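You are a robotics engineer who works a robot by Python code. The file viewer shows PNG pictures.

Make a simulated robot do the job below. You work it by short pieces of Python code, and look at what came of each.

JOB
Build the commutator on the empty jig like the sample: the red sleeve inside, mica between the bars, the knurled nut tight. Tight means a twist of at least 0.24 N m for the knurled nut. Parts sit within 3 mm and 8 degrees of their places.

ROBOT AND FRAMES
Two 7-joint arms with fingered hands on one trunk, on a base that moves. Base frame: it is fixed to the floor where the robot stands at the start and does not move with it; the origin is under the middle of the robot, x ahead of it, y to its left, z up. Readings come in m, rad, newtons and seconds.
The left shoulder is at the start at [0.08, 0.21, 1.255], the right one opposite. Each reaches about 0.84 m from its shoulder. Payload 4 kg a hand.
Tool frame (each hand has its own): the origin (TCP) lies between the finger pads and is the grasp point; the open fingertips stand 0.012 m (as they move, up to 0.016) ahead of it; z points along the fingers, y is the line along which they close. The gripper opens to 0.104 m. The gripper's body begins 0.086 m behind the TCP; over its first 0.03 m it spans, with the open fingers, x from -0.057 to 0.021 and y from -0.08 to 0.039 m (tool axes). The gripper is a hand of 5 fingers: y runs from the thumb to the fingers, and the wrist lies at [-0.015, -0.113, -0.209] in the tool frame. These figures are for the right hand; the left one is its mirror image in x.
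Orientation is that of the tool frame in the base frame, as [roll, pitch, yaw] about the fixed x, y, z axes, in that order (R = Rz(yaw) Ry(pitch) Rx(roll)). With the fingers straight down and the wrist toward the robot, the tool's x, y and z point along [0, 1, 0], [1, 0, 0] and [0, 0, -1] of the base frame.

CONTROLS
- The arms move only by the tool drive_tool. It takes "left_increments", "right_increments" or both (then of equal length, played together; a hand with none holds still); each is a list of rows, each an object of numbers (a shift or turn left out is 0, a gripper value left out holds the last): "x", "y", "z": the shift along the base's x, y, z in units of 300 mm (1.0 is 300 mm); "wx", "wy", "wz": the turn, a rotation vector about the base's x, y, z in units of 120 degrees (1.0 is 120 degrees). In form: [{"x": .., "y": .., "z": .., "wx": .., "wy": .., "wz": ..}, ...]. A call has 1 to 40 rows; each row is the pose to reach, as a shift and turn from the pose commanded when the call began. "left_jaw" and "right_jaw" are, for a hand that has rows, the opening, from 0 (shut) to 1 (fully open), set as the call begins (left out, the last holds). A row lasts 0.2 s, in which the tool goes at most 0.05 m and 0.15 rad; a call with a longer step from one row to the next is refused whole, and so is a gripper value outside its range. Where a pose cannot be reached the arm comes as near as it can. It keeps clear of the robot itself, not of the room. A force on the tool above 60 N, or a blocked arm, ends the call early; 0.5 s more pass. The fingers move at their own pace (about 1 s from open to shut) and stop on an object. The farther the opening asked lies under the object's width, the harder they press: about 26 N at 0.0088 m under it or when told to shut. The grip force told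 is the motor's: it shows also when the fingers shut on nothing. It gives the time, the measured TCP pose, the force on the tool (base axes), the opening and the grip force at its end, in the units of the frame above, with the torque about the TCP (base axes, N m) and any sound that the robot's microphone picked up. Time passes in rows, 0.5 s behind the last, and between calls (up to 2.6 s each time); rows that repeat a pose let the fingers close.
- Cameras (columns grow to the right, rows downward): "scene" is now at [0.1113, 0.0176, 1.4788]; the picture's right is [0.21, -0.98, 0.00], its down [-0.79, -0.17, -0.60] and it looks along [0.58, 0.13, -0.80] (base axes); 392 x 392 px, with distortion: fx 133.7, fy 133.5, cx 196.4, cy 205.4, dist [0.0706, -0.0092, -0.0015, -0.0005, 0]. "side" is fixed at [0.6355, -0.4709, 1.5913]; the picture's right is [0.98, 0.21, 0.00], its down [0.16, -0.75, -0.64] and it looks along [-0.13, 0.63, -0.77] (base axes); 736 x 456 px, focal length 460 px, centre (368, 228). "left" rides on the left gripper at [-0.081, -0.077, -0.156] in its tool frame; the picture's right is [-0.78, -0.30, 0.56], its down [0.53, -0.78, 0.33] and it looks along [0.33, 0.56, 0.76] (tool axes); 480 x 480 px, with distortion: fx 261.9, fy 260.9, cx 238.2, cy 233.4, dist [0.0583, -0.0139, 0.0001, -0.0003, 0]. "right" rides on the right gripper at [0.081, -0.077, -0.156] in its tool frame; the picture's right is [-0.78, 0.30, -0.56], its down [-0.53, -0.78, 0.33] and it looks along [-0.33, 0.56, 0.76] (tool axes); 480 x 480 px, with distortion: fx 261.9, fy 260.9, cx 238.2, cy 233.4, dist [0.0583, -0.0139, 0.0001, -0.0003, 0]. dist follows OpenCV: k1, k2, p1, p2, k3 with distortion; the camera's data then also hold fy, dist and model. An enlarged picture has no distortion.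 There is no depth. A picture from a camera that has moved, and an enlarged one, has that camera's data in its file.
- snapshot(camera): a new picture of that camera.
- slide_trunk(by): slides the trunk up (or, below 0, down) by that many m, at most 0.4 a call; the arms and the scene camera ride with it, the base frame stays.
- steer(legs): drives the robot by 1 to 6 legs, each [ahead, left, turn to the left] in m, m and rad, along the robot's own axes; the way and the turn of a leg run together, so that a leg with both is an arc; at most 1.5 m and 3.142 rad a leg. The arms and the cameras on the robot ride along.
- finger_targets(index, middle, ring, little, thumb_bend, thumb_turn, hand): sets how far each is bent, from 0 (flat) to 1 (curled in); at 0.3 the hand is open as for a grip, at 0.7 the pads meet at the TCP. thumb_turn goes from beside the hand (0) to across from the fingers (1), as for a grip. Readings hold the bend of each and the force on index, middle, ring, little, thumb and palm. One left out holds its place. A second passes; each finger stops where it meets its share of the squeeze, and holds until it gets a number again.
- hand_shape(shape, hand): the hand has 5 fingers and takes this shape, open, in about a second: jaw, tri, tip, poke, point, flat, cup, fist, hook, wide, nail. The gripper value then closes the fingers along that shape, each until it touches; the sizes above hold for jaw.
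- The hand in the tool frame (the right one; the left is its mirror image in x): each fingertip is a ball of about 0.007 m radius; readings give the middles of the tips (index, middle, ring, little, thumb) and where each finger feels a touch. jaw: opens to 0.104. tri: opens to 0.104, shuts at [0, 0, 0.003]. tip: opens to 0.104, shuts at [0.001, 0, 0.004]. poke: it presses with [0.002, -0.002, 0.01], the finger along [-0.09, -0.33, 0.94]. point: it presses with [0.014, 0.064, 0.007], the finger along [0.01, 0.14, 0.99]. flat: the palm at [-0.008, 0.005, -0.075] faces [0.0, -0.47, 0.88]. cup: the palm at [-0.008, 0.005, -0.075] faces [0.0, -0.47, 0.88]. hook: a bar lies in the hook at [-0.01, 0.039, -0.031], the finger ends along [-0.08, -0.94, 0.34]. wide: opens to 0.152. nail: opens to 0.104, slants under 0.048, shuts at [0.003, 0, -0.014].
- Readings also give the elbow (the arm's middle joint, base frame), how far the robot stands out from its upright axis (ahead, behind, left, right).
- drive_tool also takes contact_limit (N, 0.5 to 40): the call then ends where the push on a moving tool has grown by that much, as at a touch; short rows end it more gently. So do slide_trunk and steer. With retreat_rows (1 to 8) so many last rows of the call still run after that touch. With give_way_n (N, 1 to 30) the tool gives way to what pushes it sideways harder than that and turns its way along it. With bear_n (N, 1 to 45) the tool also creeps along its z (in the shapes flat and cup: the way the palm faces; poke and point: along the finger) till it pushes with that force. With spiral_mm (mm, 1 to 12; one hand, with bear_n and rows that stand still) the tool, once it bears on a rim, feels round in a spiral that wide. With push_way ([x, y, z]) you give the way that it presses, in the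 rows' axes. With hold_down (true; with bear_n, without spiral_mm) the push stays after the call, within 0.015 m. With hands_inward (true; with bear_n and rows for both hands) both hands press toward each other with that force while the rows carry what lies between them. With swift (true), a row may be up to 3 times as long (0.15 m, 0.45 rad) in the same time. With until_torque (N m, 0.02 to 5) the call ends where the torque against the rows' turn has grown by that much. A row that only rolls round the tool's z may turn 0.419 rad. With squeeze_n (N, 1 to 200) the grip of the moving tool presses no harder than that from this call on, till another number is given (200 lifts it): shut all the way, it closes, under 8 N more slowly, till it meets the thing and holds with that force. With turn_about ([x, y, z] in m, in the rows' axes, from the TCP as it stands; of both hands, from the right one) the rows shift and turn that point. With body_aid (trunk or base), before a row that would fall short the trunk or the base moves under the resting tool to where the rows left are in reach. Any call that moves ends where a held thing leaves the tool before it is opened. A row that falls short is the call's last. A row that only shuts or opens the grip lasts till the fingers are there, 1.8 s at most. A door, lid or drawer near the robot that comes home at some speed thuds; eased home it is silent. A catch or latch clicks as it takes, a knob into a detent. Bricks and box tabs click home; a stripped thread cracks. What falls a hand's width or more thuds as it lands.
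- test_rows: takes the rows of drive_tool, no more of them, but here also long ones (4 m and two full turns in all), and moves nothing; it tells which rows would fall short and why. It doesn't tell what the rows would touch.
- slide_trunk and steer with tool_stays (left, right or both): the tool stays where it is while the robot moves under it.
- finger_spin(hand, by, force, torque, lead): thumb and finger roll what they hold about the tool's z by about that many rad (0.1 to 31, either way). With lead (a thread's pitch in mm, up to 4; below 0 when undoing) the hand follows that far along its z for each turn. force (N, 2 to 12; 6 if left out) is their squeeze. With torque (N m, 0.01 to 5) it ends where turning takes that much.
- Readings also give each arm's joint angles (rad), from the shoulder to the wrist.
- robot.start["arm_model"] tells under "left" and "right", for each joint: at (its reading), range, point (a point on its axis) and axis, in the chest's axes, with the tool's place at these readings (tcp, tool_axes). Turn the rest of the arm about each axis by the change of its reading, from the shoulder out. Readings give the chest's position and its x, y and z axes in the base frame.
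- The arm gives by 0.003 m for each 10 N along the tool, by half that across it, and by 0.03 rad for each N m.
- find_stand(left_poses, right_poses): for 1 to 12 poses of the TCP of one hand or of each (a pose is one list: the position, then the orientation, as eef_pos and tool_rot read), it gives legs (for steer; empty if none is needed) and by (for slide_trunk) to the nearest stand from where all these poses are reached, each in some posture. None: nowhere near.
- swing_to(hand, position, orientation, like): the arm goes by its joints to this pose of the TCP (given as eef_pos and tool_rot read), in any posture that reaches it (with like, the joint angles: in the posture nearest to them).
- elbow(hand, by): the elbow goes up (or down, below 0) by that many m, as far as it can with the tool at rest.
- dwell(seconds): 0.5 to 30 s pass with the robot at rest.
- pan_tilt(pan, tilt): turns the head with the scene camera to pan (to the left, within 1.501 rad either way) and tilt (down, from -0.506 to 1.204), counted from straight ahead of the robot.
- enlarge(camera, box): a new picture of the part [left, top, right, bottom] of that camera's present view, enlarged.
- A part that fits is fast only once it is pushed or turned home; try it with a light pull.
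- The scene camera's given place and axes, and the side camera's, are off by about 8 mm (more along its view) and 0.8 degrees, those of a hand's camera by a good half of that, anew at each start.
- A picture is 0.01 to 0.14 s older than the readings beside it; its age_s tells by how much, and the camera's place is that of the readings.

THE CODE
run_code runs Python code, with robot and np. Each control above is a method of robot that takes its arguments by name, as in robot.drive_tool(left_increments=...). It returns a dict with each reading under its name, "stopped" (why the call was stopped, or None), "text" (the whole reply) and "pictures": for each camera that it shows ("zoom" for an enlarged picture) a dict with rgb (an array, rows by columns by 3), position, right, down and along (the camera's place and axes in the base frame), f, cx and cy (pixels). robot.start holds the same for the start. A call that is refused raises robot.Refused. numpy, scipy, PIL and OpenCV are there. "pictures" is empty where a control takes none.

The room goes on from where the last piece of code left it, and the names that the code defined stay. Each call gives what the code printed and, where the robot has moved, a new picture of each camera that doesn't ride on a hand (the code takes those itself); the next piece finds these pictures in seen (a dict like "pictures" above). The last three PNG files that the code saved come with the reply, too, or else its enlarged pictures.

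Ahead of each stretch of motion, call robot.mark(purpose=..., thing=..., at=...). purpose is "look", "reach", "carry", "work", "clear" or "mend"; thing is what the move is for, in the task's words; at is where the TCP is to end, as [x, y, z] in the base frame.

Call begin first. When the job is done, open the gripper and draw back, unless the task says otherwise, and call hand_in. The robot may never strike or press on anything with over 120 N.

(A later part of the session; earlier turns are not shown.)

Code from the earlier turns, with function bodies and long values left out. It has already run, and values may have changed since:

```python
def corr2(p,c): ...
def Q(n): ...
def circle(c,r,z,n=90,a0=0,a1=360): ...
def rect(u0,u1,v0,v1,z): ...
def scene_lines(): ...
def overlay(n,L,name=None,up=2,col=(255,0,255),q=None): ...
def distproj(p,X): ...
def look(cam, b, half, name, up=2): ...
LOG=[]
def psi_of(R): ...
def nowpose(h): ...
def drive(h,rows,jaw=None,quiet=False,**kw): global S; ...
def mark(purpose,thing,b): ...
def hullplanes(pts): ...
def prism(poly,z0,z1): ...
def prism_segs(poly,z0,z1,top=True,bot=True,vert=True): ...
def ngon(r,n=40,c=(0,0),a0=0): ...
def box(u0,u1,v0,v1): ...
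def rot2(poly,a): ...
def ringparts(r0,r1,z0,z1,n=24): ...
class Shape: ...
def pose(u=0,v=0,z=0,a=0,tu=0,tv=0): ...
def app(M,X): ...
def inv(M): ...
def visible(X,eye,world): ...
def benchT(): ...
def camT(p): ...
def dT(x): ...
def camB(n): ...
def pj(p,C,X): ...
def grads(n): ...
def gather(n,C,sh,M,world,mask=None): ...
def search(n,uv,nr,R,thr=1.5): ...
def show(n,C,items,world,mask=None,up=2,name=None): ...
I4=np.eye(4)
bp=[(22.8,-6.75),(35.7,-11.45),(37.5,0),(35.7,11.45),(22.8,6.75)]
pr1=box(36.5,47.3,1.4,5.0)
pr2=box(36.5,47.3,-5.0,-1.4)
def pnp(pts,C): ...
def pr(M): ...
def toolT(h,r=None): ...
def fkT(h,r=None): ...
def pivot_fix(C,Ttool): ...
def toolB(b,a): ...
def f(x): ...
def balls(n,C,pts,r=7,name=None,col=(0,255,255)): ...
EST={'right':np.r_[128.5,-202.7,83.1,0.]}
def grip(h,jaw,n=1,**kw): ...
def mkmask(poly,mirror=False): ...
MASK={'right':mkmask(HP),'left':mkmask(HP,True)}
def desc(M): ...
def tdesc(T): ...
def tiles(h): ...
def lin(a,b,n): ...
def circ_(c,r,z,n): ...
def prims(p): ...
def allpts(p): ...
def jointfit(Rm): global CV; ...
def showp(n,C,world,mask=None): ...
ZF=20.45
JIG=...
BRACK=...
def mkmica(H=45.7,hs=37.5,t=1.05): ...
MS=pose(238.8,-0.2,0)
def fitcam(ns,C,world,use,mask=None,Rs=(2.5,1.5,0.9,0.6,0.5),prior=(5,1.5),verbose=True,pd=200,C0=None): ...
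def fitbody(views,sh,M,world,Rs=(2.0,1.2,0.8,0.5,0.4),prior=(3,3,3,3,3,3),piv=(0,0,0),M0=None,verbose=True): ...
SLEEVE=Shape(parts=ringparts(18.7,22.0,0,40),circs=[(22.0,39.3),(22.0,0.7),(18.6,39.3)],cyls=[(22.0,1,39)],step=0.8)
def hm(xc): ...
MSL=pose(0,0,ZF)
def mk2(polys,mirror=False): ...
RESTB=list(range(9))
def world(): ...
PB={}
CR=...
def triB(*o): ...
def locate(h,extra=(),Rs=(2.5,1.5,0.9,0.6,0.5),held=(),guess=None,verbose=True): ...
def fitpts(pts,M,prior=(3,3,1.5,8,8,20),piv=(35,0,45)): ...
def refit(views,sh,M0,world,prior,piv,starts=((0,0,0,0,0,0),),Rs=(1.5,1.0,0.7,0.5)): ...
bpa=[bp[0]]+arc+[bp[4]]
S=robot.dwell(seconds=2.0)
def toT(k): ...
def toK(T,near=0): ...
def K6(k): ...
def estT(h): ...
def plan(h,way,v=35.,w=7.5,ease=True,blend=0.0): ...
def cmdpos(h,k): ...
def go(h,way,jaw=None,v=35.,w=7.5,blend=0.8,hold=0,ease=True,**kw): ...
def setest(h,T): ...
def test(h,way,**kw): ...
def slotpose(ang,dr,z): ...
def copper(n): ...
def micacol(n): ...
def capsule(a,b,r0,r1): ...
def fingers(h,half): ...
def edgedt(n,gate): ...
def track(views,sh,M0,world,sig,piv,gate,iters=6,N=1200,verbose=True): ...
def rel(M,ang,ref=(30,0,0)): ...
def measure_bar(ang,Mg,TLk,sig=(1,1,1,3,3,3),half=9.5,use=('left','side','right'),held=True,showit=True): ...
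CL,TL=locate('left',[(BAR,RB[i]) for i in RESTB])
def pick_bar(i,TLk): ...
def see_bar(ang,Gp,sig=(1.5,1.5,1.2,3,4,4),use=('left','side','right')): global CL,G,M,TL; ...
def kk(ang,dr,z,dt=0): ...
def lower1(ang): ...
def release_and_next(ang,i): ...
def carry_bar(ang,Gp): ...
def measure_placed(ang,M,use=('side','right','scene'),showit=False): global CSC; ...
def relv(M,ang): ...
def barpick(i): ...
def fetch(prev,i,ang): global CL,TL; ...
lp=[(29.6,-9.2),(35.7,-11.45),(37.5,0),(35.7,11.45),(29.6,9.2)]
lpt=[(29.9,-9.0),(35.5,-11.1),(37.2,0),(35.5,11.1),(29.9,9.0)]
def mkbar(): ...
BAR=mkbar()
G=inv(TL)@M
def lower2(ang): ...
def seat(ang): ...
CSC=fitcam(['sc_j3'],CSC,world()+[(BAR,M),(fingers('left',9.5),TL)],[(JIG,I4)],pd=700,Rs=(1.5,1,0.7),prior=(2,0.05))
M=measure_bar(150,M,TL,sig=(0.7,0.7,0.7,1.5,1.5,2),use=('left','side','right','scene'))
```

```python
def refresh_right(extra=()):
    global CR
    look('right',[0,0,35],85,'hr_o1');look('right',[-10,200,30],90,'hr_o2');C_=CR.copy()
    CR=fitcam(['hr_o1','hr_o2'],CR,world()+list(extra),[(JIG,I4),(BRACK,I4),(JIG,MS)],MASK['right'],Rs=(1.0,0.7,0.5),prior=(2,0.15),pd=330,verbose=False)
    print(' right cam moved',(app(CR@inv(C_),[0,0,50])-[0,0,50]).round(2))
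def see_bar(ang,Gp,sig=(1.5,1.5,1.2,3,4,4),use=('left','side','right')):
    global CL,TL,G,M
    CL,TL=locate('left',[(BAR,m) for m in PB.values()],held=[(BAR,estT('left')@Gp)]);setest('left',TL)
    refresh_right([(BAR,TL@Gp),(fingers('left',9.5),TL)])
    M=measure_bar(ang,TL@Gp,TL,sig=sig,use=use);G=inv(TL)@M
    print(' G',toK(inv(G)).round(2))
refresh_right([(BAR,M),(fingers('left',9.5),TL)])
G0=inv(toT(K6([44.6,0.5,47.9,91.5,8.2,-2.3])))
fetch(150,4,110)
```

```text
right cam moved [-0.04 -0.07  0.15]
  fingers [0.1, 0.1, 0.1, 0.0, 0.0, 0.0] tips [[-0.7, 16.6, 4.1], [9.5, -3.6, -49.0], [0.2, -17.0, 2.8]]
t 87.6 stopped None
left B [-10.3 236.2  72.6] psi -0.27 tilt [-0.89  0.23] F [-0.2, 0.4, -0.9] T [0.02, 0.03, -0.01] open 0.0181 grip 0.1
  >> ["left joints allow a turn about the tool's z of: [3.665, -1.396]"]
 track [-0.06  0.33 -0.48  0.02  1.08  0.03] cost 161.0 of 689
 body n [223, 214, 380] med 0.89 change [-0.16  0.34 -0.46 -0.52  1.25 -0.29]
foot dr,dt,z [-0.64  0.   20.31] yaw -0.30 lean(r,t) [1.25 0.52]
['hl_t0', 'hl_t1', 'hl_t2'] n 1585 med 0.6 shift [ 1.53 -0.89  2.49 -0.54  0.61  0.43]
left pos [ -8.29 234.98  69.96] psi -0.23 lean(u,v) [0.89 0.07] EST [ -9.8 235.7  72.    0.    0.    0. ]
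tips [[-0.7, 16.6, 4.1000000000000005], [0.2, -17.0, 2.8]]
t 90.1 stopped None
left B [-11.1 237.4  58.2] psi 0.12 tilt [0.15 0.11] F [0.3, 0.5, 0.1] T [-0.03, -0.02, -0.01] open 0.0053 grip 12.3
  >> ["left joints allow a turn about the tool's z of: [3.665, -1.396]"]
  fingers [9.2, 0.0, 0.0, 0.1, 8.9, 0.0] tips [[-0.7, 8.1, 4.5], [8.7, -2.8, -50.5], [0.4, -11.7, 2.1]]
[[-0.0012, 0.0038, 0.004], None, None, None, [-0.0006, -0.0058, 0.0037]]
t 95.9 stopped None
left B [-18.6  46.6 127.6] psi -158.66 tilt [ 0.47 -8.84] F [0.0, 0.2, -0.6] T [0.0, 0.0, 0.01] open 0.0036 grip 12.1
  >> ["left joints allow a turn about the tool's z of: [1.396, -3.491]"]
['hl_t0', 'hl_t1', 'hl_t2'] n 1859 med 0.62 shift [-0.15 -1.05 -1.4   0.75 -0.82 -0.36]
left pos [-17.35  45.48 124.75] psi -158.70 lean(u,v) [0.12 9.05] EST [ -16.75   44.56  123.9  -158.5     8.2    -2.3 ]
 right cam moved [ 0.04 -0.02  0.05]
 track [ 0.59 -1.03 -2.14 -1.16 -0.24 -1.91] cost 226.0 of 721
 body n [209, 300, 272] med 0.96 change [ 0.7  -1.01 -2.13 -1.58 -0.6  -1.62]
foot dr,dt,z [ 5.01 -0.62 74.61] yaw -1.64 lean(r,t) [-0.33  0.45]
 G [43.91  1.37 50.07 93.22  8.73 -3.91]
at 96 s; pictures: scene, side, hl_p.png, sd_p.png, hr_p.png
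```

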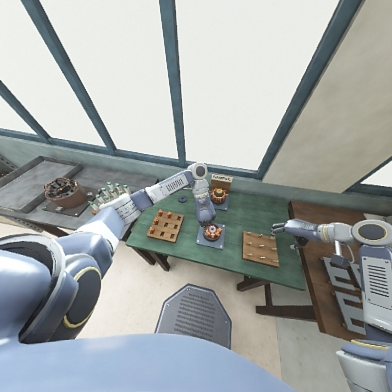

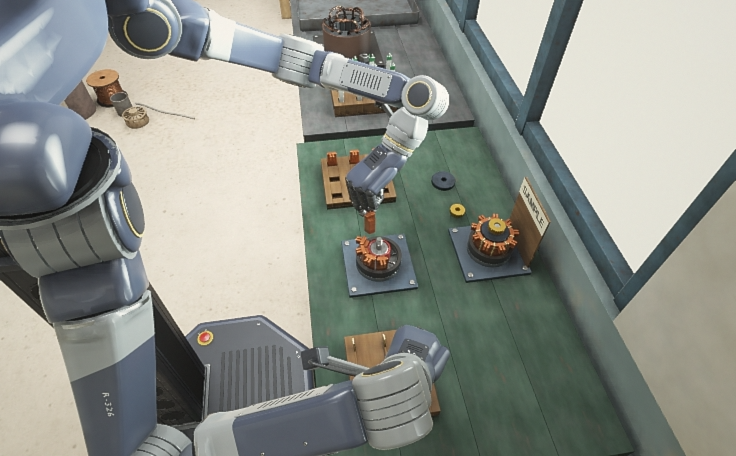

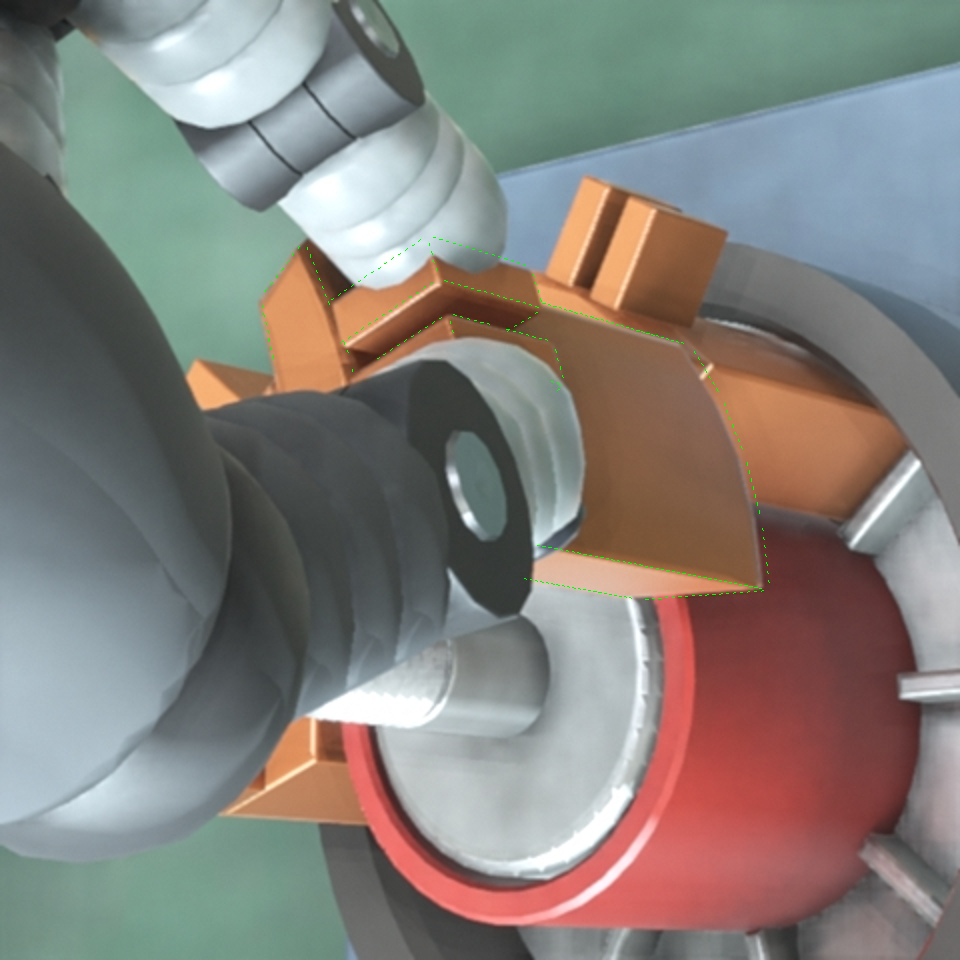

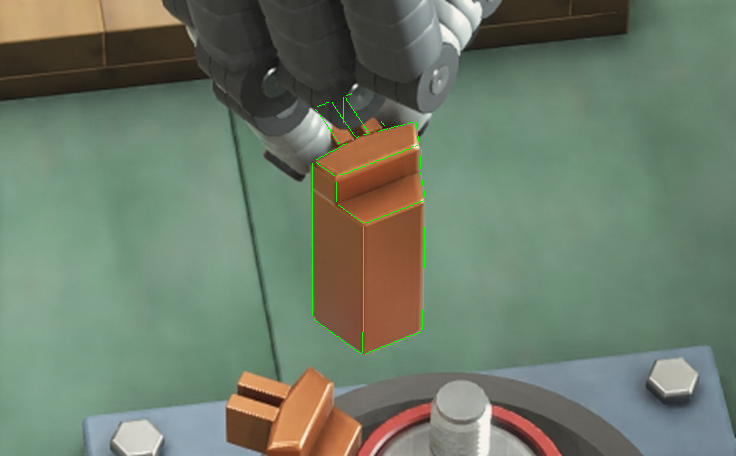

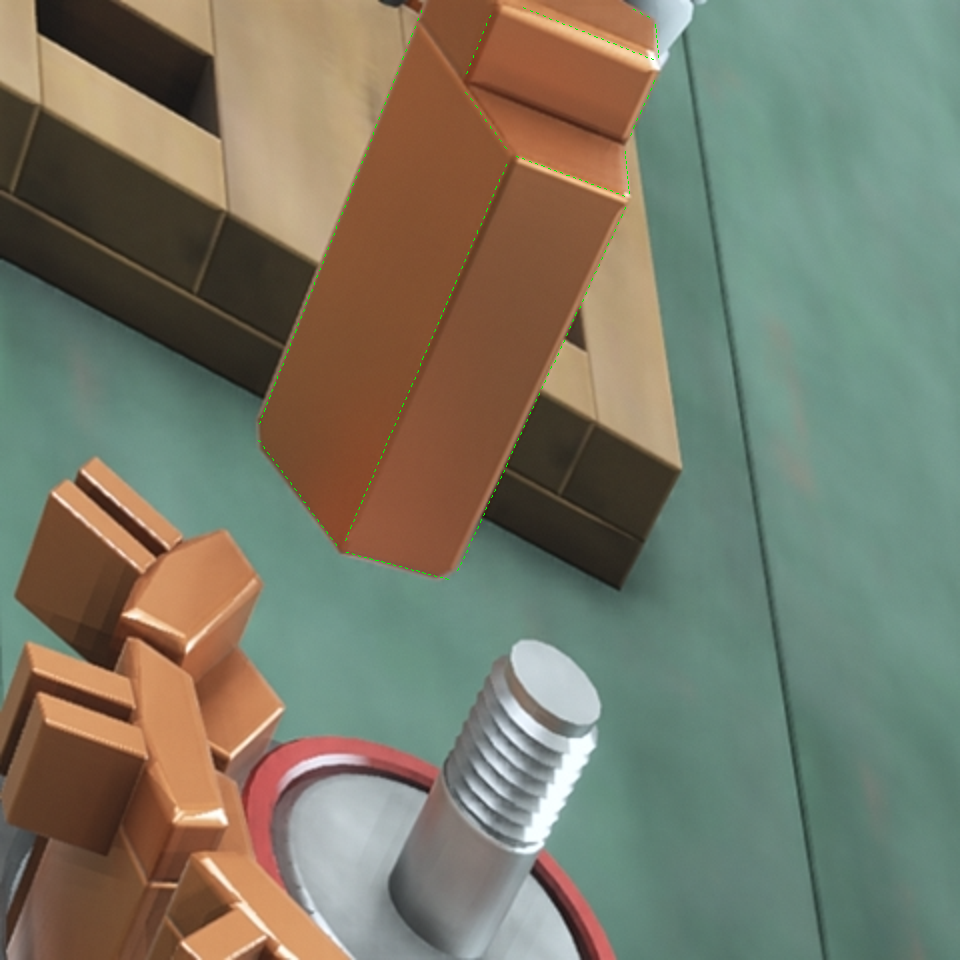

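```python
seat(110)
```

```text
t 97.8 stopped None
left B [-19.1  42.1  95.2] psi -156.9 tilt [ 0.74 -8.95] F [0.5, 0.7, -0.8] T [-0.01, 0.02, 0.01] open 0.0053 grip 12.2
  >> ["left joints allow a turn about the tool's z of: [1.396, -4.538]"]
['hl_t0', 'hl_t1', 'hl_t2'] n 1510 med 0.54 shift [-0.75 -0.68  0.74 -0.32  0.31 -0.04]
left pos [-17.55  41.19  92.44] psi -156.92 lean(u,v) [-0.15  9.21] EST [ -16.72   41.92   92.07 -156.78    8.73   -3.91]
 right cam moved [ 0.09  0.01 -0.13]
 track [ 0.51  0.53 -0.02 -2.79 -0.95 -2.44] cost 233.0 of 819
 body n [227, 236, 242] med 0.89 change [ 0.52  0.5   0.02 -2.76 -0.95 -2.46]
foot dr,dt,z [ 2.21 -0.41 42.17] yaw -2.28 lean(r,t) [-1.1   3.14]
 G [43.44  0.6  50.1  95.88  9.45 -6.74]
t 99.4 stopped stopped in row 5 (left hand): the force on the tool changed by as much as was asked; the commanded pose now lies on the row's line, as far along as the tool got
left B [-17.3  43.1  91.3] psi -154.75 tilt [ -1.4  -11.19] F [0.1, 0.3, 0.3] T [0.04, 0.0, -0.02] open 0.0047 grip 12.3
  >> ["left joints allow a turn about the tool's z of: [1.396, -3.665]", "stopped in row 5 (left hand): the force on the tool changed by as much as was asked; the commanded pose now lies on the row's line, as far along as the tool got"]
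  EST now [ -15.54   41.19   88.04 -154.13    9.45   -6.74]
None [11.2, 0.0, 0.1, 0.0, 10.9, 0.0]
['hl_t0', 'hl_t1', 'hl_t2'] n 1411 med 0.55 shift [-0.   -0.54  0.08 -0.04  0.01  0.13]
left pos [-16.05  41.21  88.23] psi -154.75 lean(u,v) [ 1.82 11.4 ] EST [ -15.54   41.19   88.04 -154.13    9.45   -6.74]
 right cam moved [ 0.41  0.13 -0.24]
 track [-0.05  0.19  0.48  2.09 -1.42 11.3 ] cost 282.0 of 761
 body n [246, 228, 215] med 0.82 change [-0.12  0.32  0.5   2.05 -1.75 12.59]
foot dr,dt,z [ 2.11 -0.68 38.22] yaw 12.50 lean(r,t) [-1.44 -2.12]
 G [43.79  0.52 49.6  83.01 11.19 -4.66]
at 99 s; pictures: scene, side, hl_p.png, sd_p.png, hr_p.png
```

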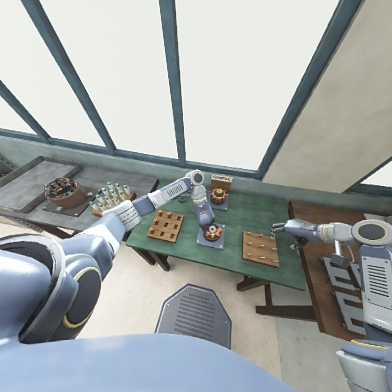

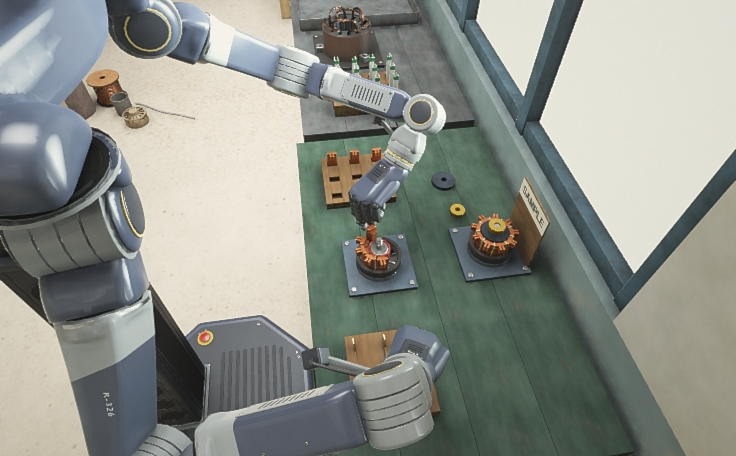

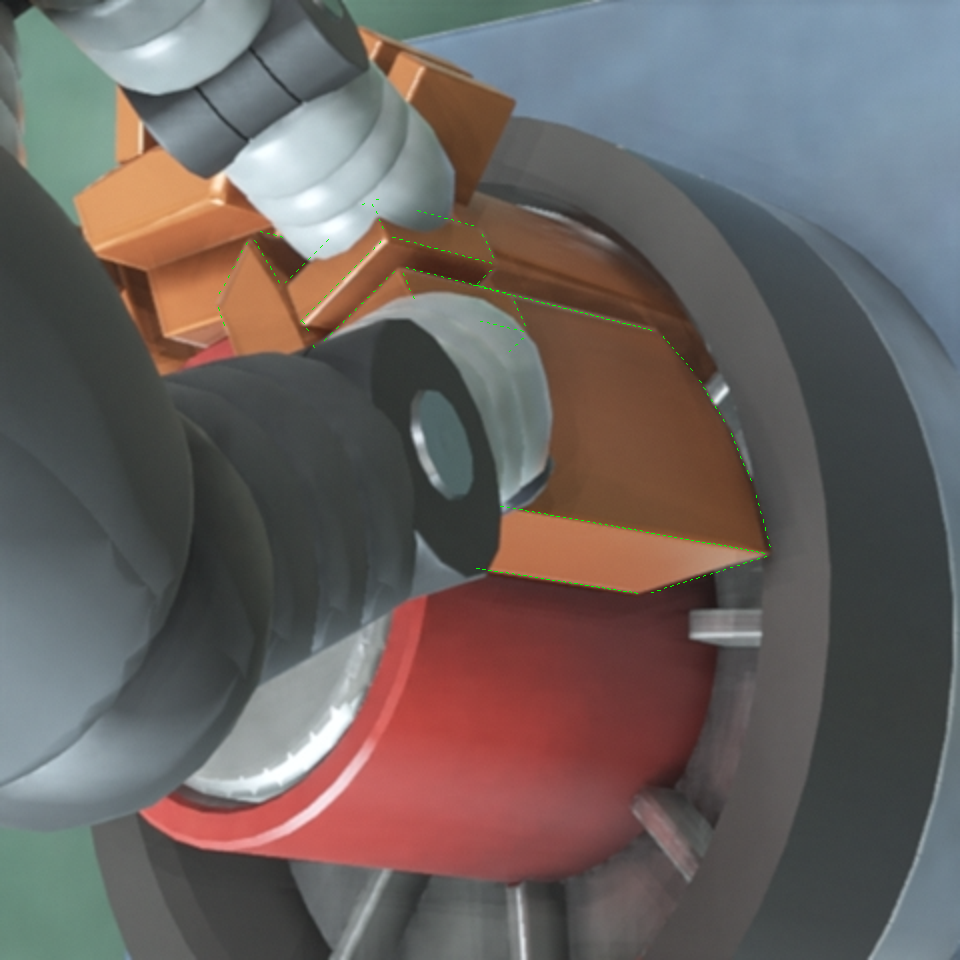

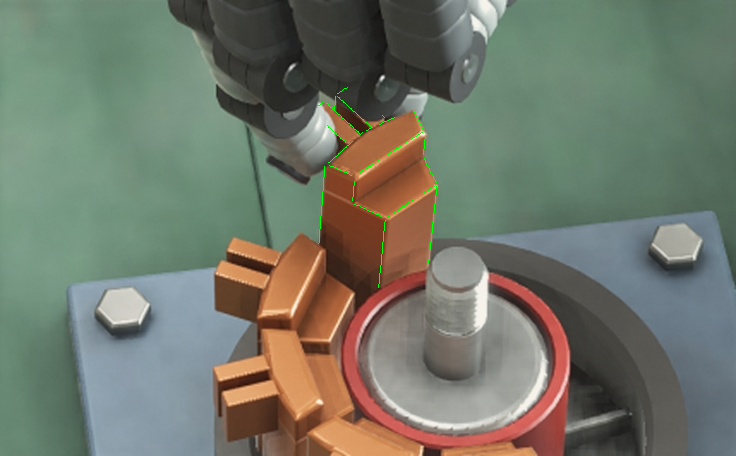

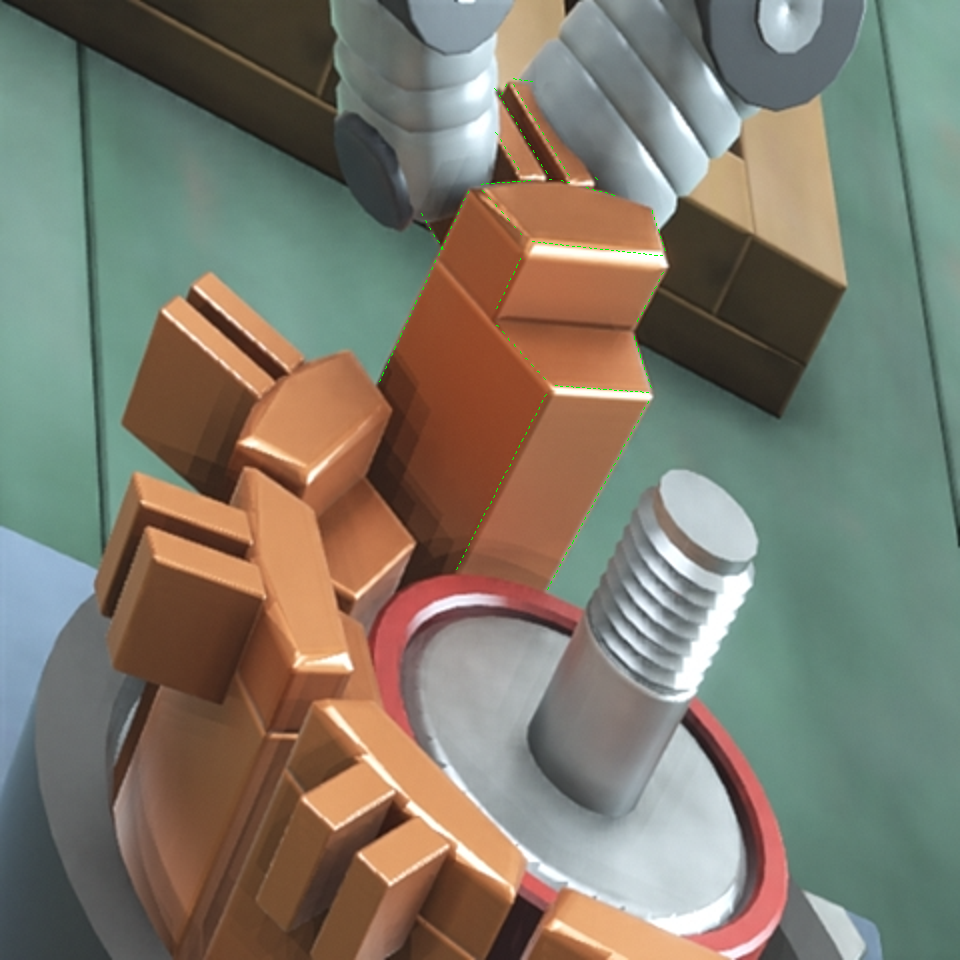

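```python
k=EST['left'].copy();k[2]+=4.5
mark('mend','bar',k[:3])
go('left',[k],jaw=0.0,v=3,hold=3,squeeze_n=9)
print(S['left_mean force'],S['left_finger forces'],np.array(S['left_fingertips'])[[0,4]]*1000)
see_bar(110,G,sig=(1,1,1,3,3,7))
```

```text
t 100.6 stopped None
left B [-16.   43.1  95. ] psi -154.75 tilt [ -1.4  -11.19] F [0.2, 0.3, -0.8] T [0.03, 0.0, 0.01] open 0.0045 grip 8.4
  >> ["left joints allow a turn about the tool's z of: [1.396, -3.491]"]
[0.15, 0.13, -1.03] [8.8, 0.0, 0.0, 0.0, 8.8, 0.1] [[ -0.8   7.6   4.3]
 [  0.  -11.7   3. ]]
['hl_t0', 'hl_t1', 'hl_t2'] n 1474 med 0.54 shift [ 0.73  0.37 -0.01 -0.06  0.07  0.05]
left pos [-15.75  41.66  92.15] psi -154.76 lean(u,v) [ 1.73 11.35] EST [ -16.05   41.21   92.73 -154.19    9.54   -6.64]
 right cam moved [-0.39 -0.09  0.29]
 track [ -0.89  -1.03  -0.42  -0.46  -0.52 -10.69] cost 222.0 of 819
 body n [222, 253, 238] med 0.83 change [ -0.84  -1.04  -0.45  -0.46  -0.46 -10.68]
foot dr,dt,z [ 1.95 -0.1  41.59] yaw 1.80 lean(r,t) [-1.97 -1.62]
 G [44.37  1.62 50.06 93.72 11.66 -5.11]
at 101 s; pictures: scene, side, hl_p.png, sd_p.png, hr_p.png
```

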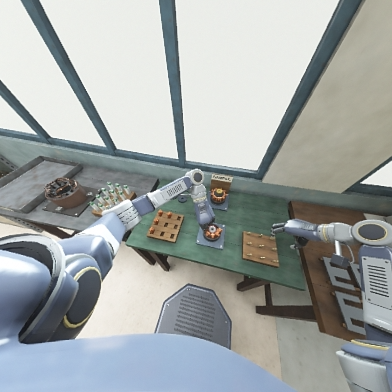

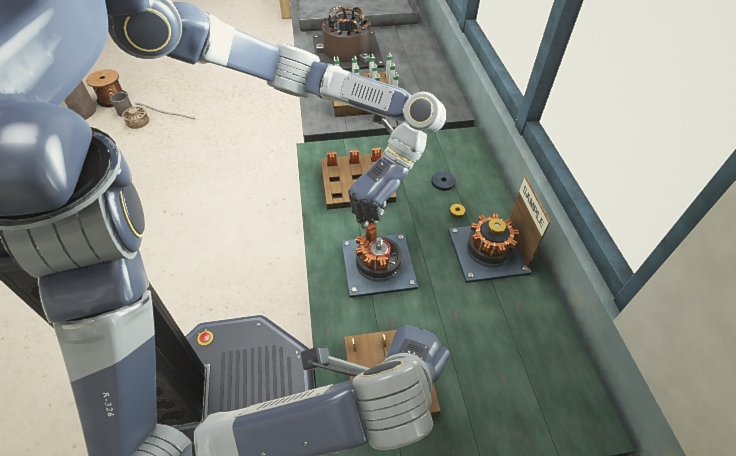

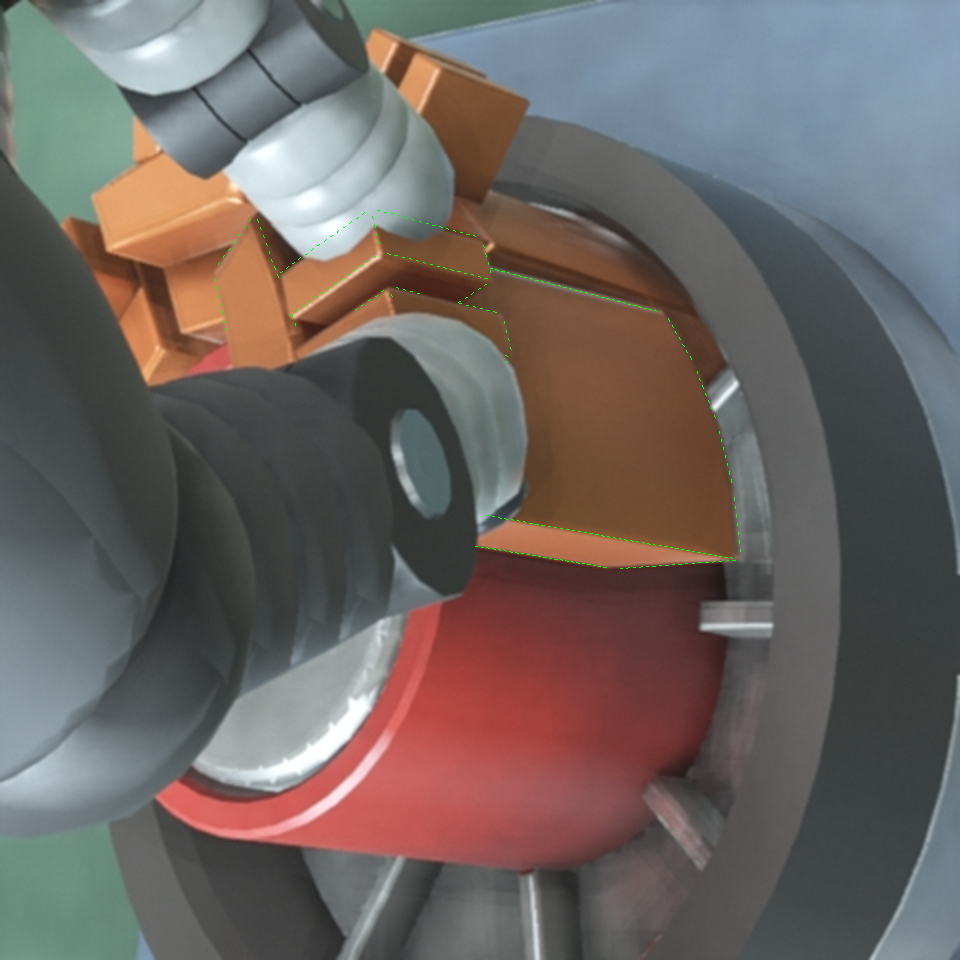

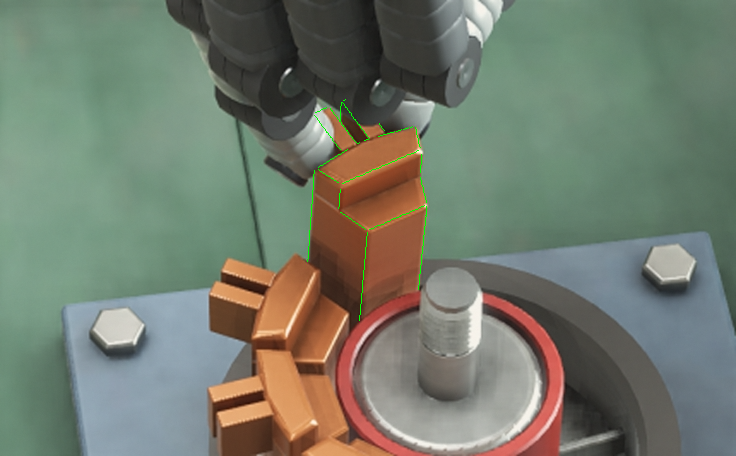

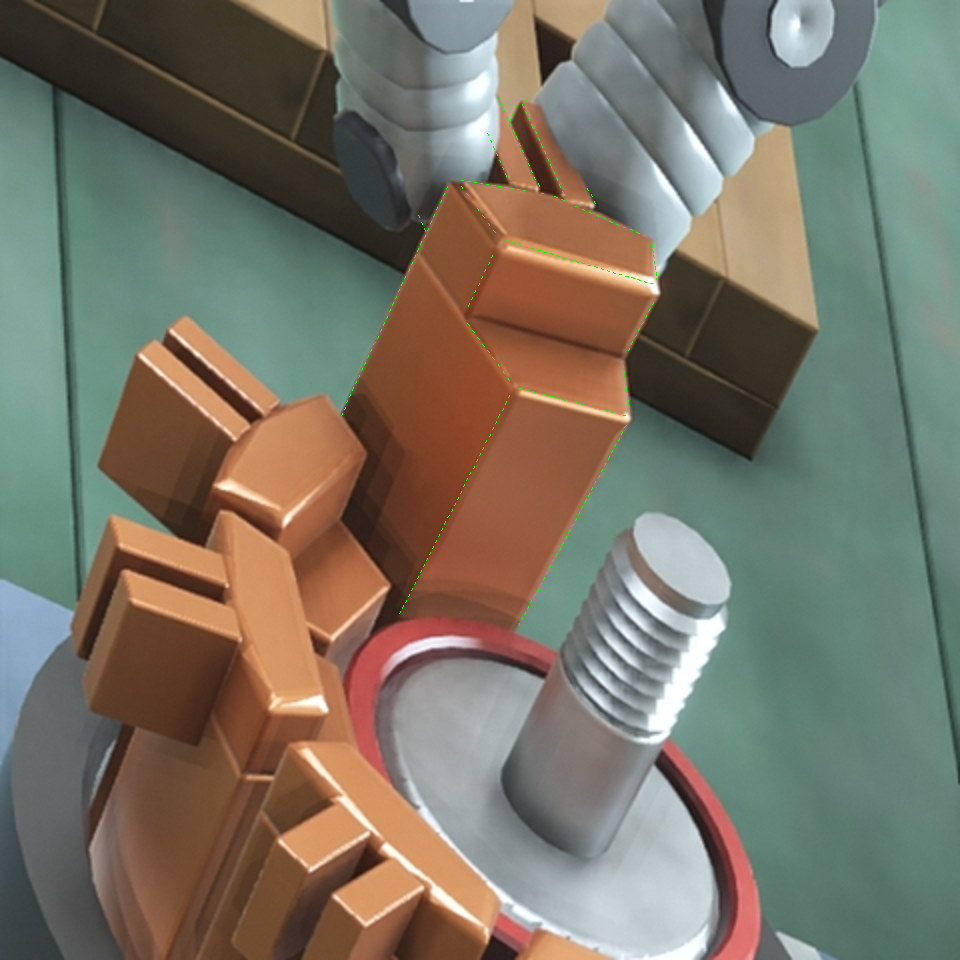

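```python
def lower2(ang):
    r=relv(M,ang)
    go('left',[kk(ang,0.0,min(r[2]-0.8,40.5)),kk(ang,0.0,36),kk(ang,0.4,19.3)],v=4.5,w=2,blend=0.2,hold=2,contact_limit=4)
    print(S.get('left_mean force'),S['left_finger forces'])
    see_bar(ang,G,sig=(1,1,1.2,2,2,3))
mark('carry','bar',kk(110,0.4,ZF)[:3])
lower2(110)
```

```text
t 102.8 stopped None
left B [-16.6  42.4  72.2] psi -156.72 tilt [  0.19 -12.48] F [0.7, 0.5, -0.4] T [0.0, 0.01, 0.0] open 0.0045 grip 9.2
  >> ["left joints allow a turn about the tool's z of: [1.222, -4.538]"]
[0.37, 0.21, -0.33] [8.9, 0.1, 0.0, 0.0, 9.0, 0.0]
['hl_t0', 'hl_t1', 'hl_t2'] n 1329 med 0.53 shift [-0.77 -0.04 -0.29  0.09 -0.02 -0.11]
left pos [-16.76  41.21  70.04] psi -156.79 lean(u,v) [ 0.12 12.61] EST [ -16.83   41.52   69.36 -156.28   11.66   -5.11]
 right cam moved [-0.06 -0.03 -0.01]
 track [-0.02 -0.13  0.11  0.44  0.79  0.65] cost 173.0 of 540
 body n [138, 141, 149] med 0.77 change [-0.03 -0.07  0.14  0.2   0.48  0.59]
foot dr,dt,z [-0.27  0.08 20.21] yaw 0.60 lean(r,t) [ 0.42 -0.32]
 G [44.38  1.7  49.92 93.13 11.19 -4.89]
at 103 s; pictures: scene, side, hl_p.png, sd_p.png, hr_p.png
```

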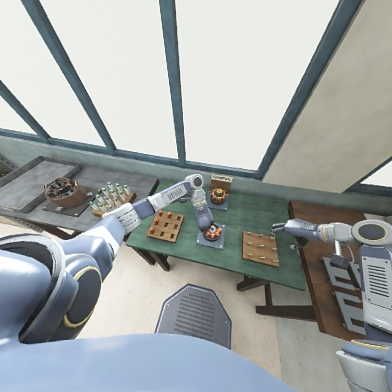

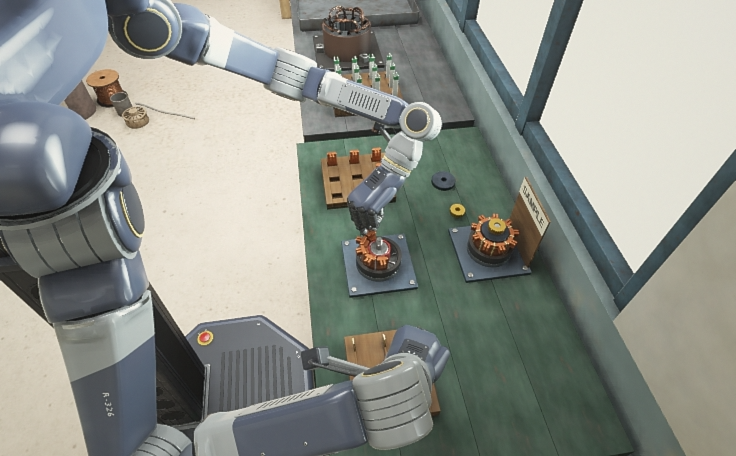

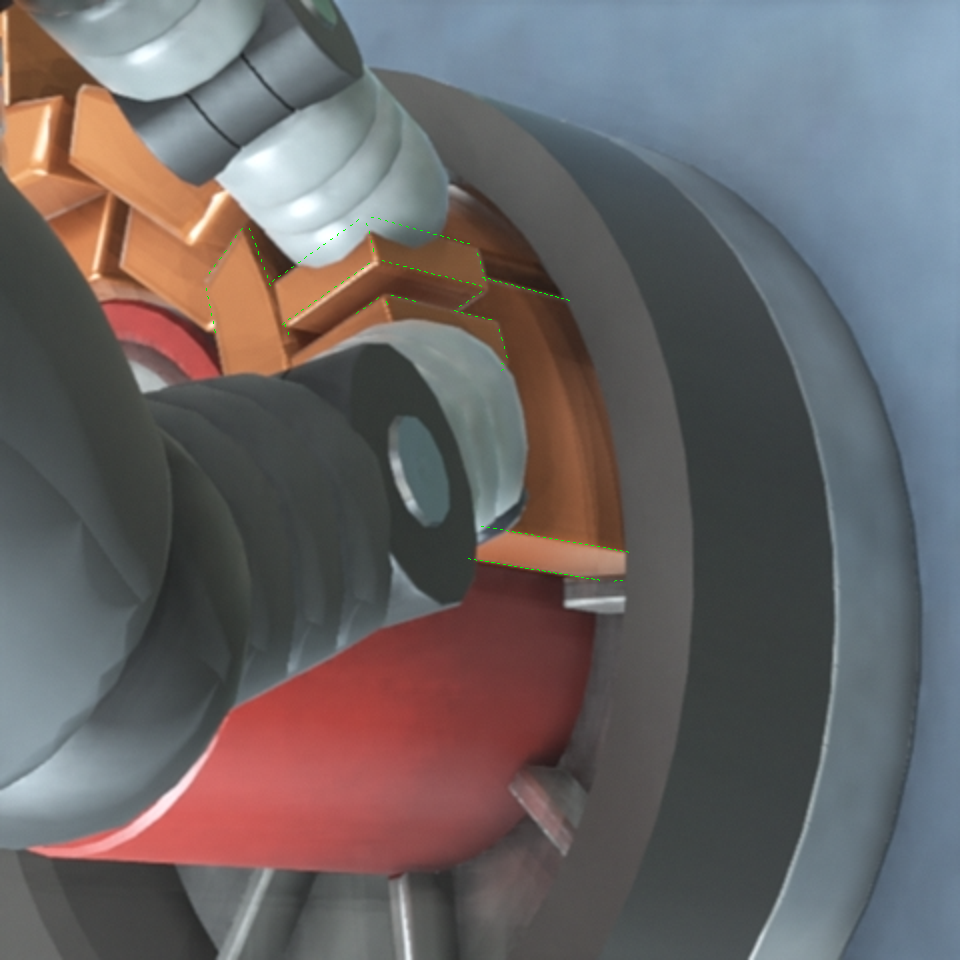

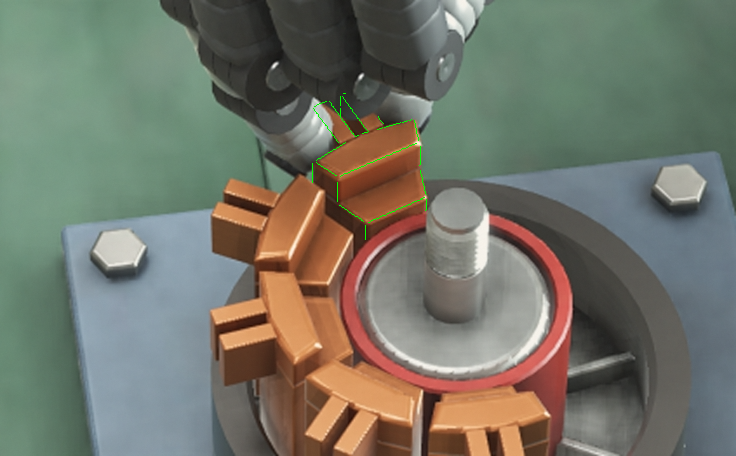

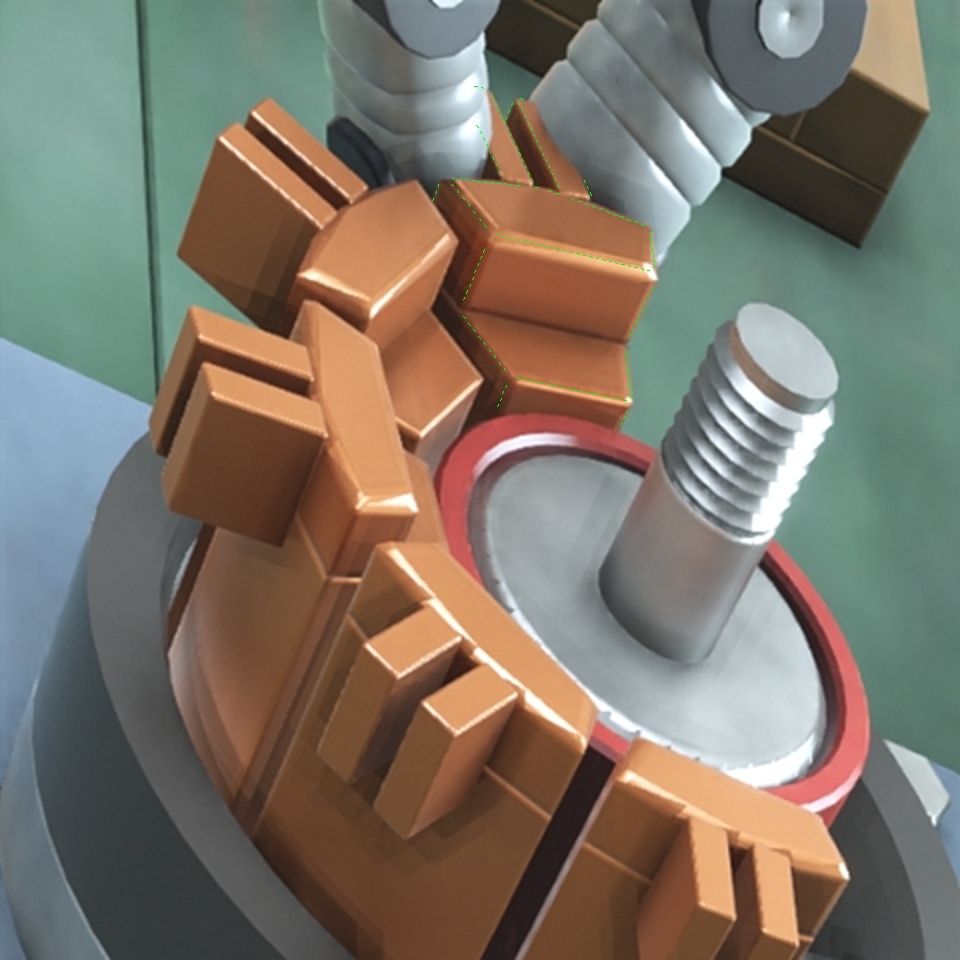

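```python
def release_and_next(ang,i):
    p=barpick(i);k=EST['left'].copy()
    up=k.copy();up[2]+=22;up2=k.copy();up2[2]=118
    way=[up,up2,[p[0],p[1]-5,112,0,0,0],[p[0],p[1],72,0,0,0]]
    n_,t_=test('left',way,v=34,blend=0.9)
    if 'every row' not in t_: print(t_);raise SystemExit
    mark('clear','bar',k[:3]+[0,0,22])
    grip('left',0.17,n=2,quiet=True)
    mark('reach','bar',p)
    go('left',way,v=34,blend=0.9,hold=2 if abs(k[3])>100 else 1)
def pick_bar(i,TLk):
    setest('left',TLk);p=barpick(i);tp=np.array(S['left_fingertips'])[[0,4]]*1000
    p=p-np.array([-0.3,0.3,0.4])
    go('left',[[p[0],p[1],66],[*p]],v=10,blend=0.4,quiet=True)
    grip('left',0.0,squeeze_n=10);print(S['left_touch']);RESTB.remove(i)
G0=inv(toT(K6([44.6,0.7,48.2,92,9.0,-2.8])))
fetch(110,5,70)
```

```text
fingers [0.1, 0.0, 0.0, 0.1, 0.1, 0.0] tips [[-0.4, 16.1, 4.5], [8.6, -4.6, -47.5], [-0.9, -17.4, 3.0]]
t 110.0 stopped None
left B [ 44.6 238.7  75.4] psi -0.16 tilt [-0.61  0.23] F [1.2, 0.4, -0.4] T [-0.01, 0.03, 0.0] open 0.0197 grip 0.0
  >> ["left joints allow a turn about the tool's z of: [3.491, -1.396]"]
 track [-0.53 -0.06 -0.13 -0.29 -0.    0.24] cost 273.0 of 606
 body n [215, 68, 283] med 1.07 change [-0.53 -0.1  -0.03 -0.92  0.02  0.48]
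foot dr,dt,z [-0.04 -0.94 20.43] yaw 0.48 lean(r,t) [0.02 0.92]
['hl_t0', 'hl_t1', 'hl_t2'] n 1581 med 0.55 shift [-0.13 -0.66  0.43 -0.28  0.27  0.29]
left pos [ 45.75 235.68  72.2 ] psi -0.16 lean(u,v) [ 0.45 -0.04] EST [ 45.  235.7  72.    0.    0.    0. ]
t 112.2 stopped None
left B [ 43.6 237.   57.7] psi -0.05 tilt [-0.21  0.34] F [0.0, -0.4, -0.7] T [0.02, 0.01, 0.01] open 0.0078 grip 9.7
  >> ["left joints allow a turn about the tool's z of: [3.491, -1.571]"]
  fingers [6.7, 0.1, 0.1, 0.1, 6.8, 0.0] tips [[-0.8, 9.5, 4.0], [8.0, -3.2, -50.2], [0.6, -10.8, 3.0]]
[[-0.0005, 0.0038, 0.0043], None, None, None, [0.0006, -0.007, 0.0033]]
t 118.5 stopped None
left B [ 14.8  45.1 126.1] psi 161.97 tilt [-5.65 -7.89] F [-0.3, 0.6, -0.5] T [0.01, 0.0, -0.04] open 0.0062 grip 9.8
  >> ["left joints allow a turn about the tool's z of: [2.094, -0.349]"]
['hl_t0', 'hl_t1', 'hl_t2'] n 2272 med 0.54 shift [ 0.48 -1.1   1.51 -0.03 -0.53 -0.11]
left pos [ 14.22  45.79 123.09] psi 162.00 lean(u,v) [5.81 7.91] EST [ 15.62  44.97 124.2  162.     9.    -2.8 ]
 right cam moved [-0.05 -0.45 -0.08]
 track [ 0.46  0.08 -0.16  0.95 -1.36  1.32] cost 181.0 of 650
 body n [203, 456, 437] med 0.82 change [ 0.39  0.04  0.04  0.82 -1.91  1.  ]
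foot dr,dt,z [ 4.89  2.28 74.57] yaw 1.22 lean(r,t) [-1.55 -1.17]
 G [44.32  0.7  48.14 90.89 10.94 -2.02]
at 119 s; pictures: scene, side, hl_p.png, sd_p.png, hr_p.png
```

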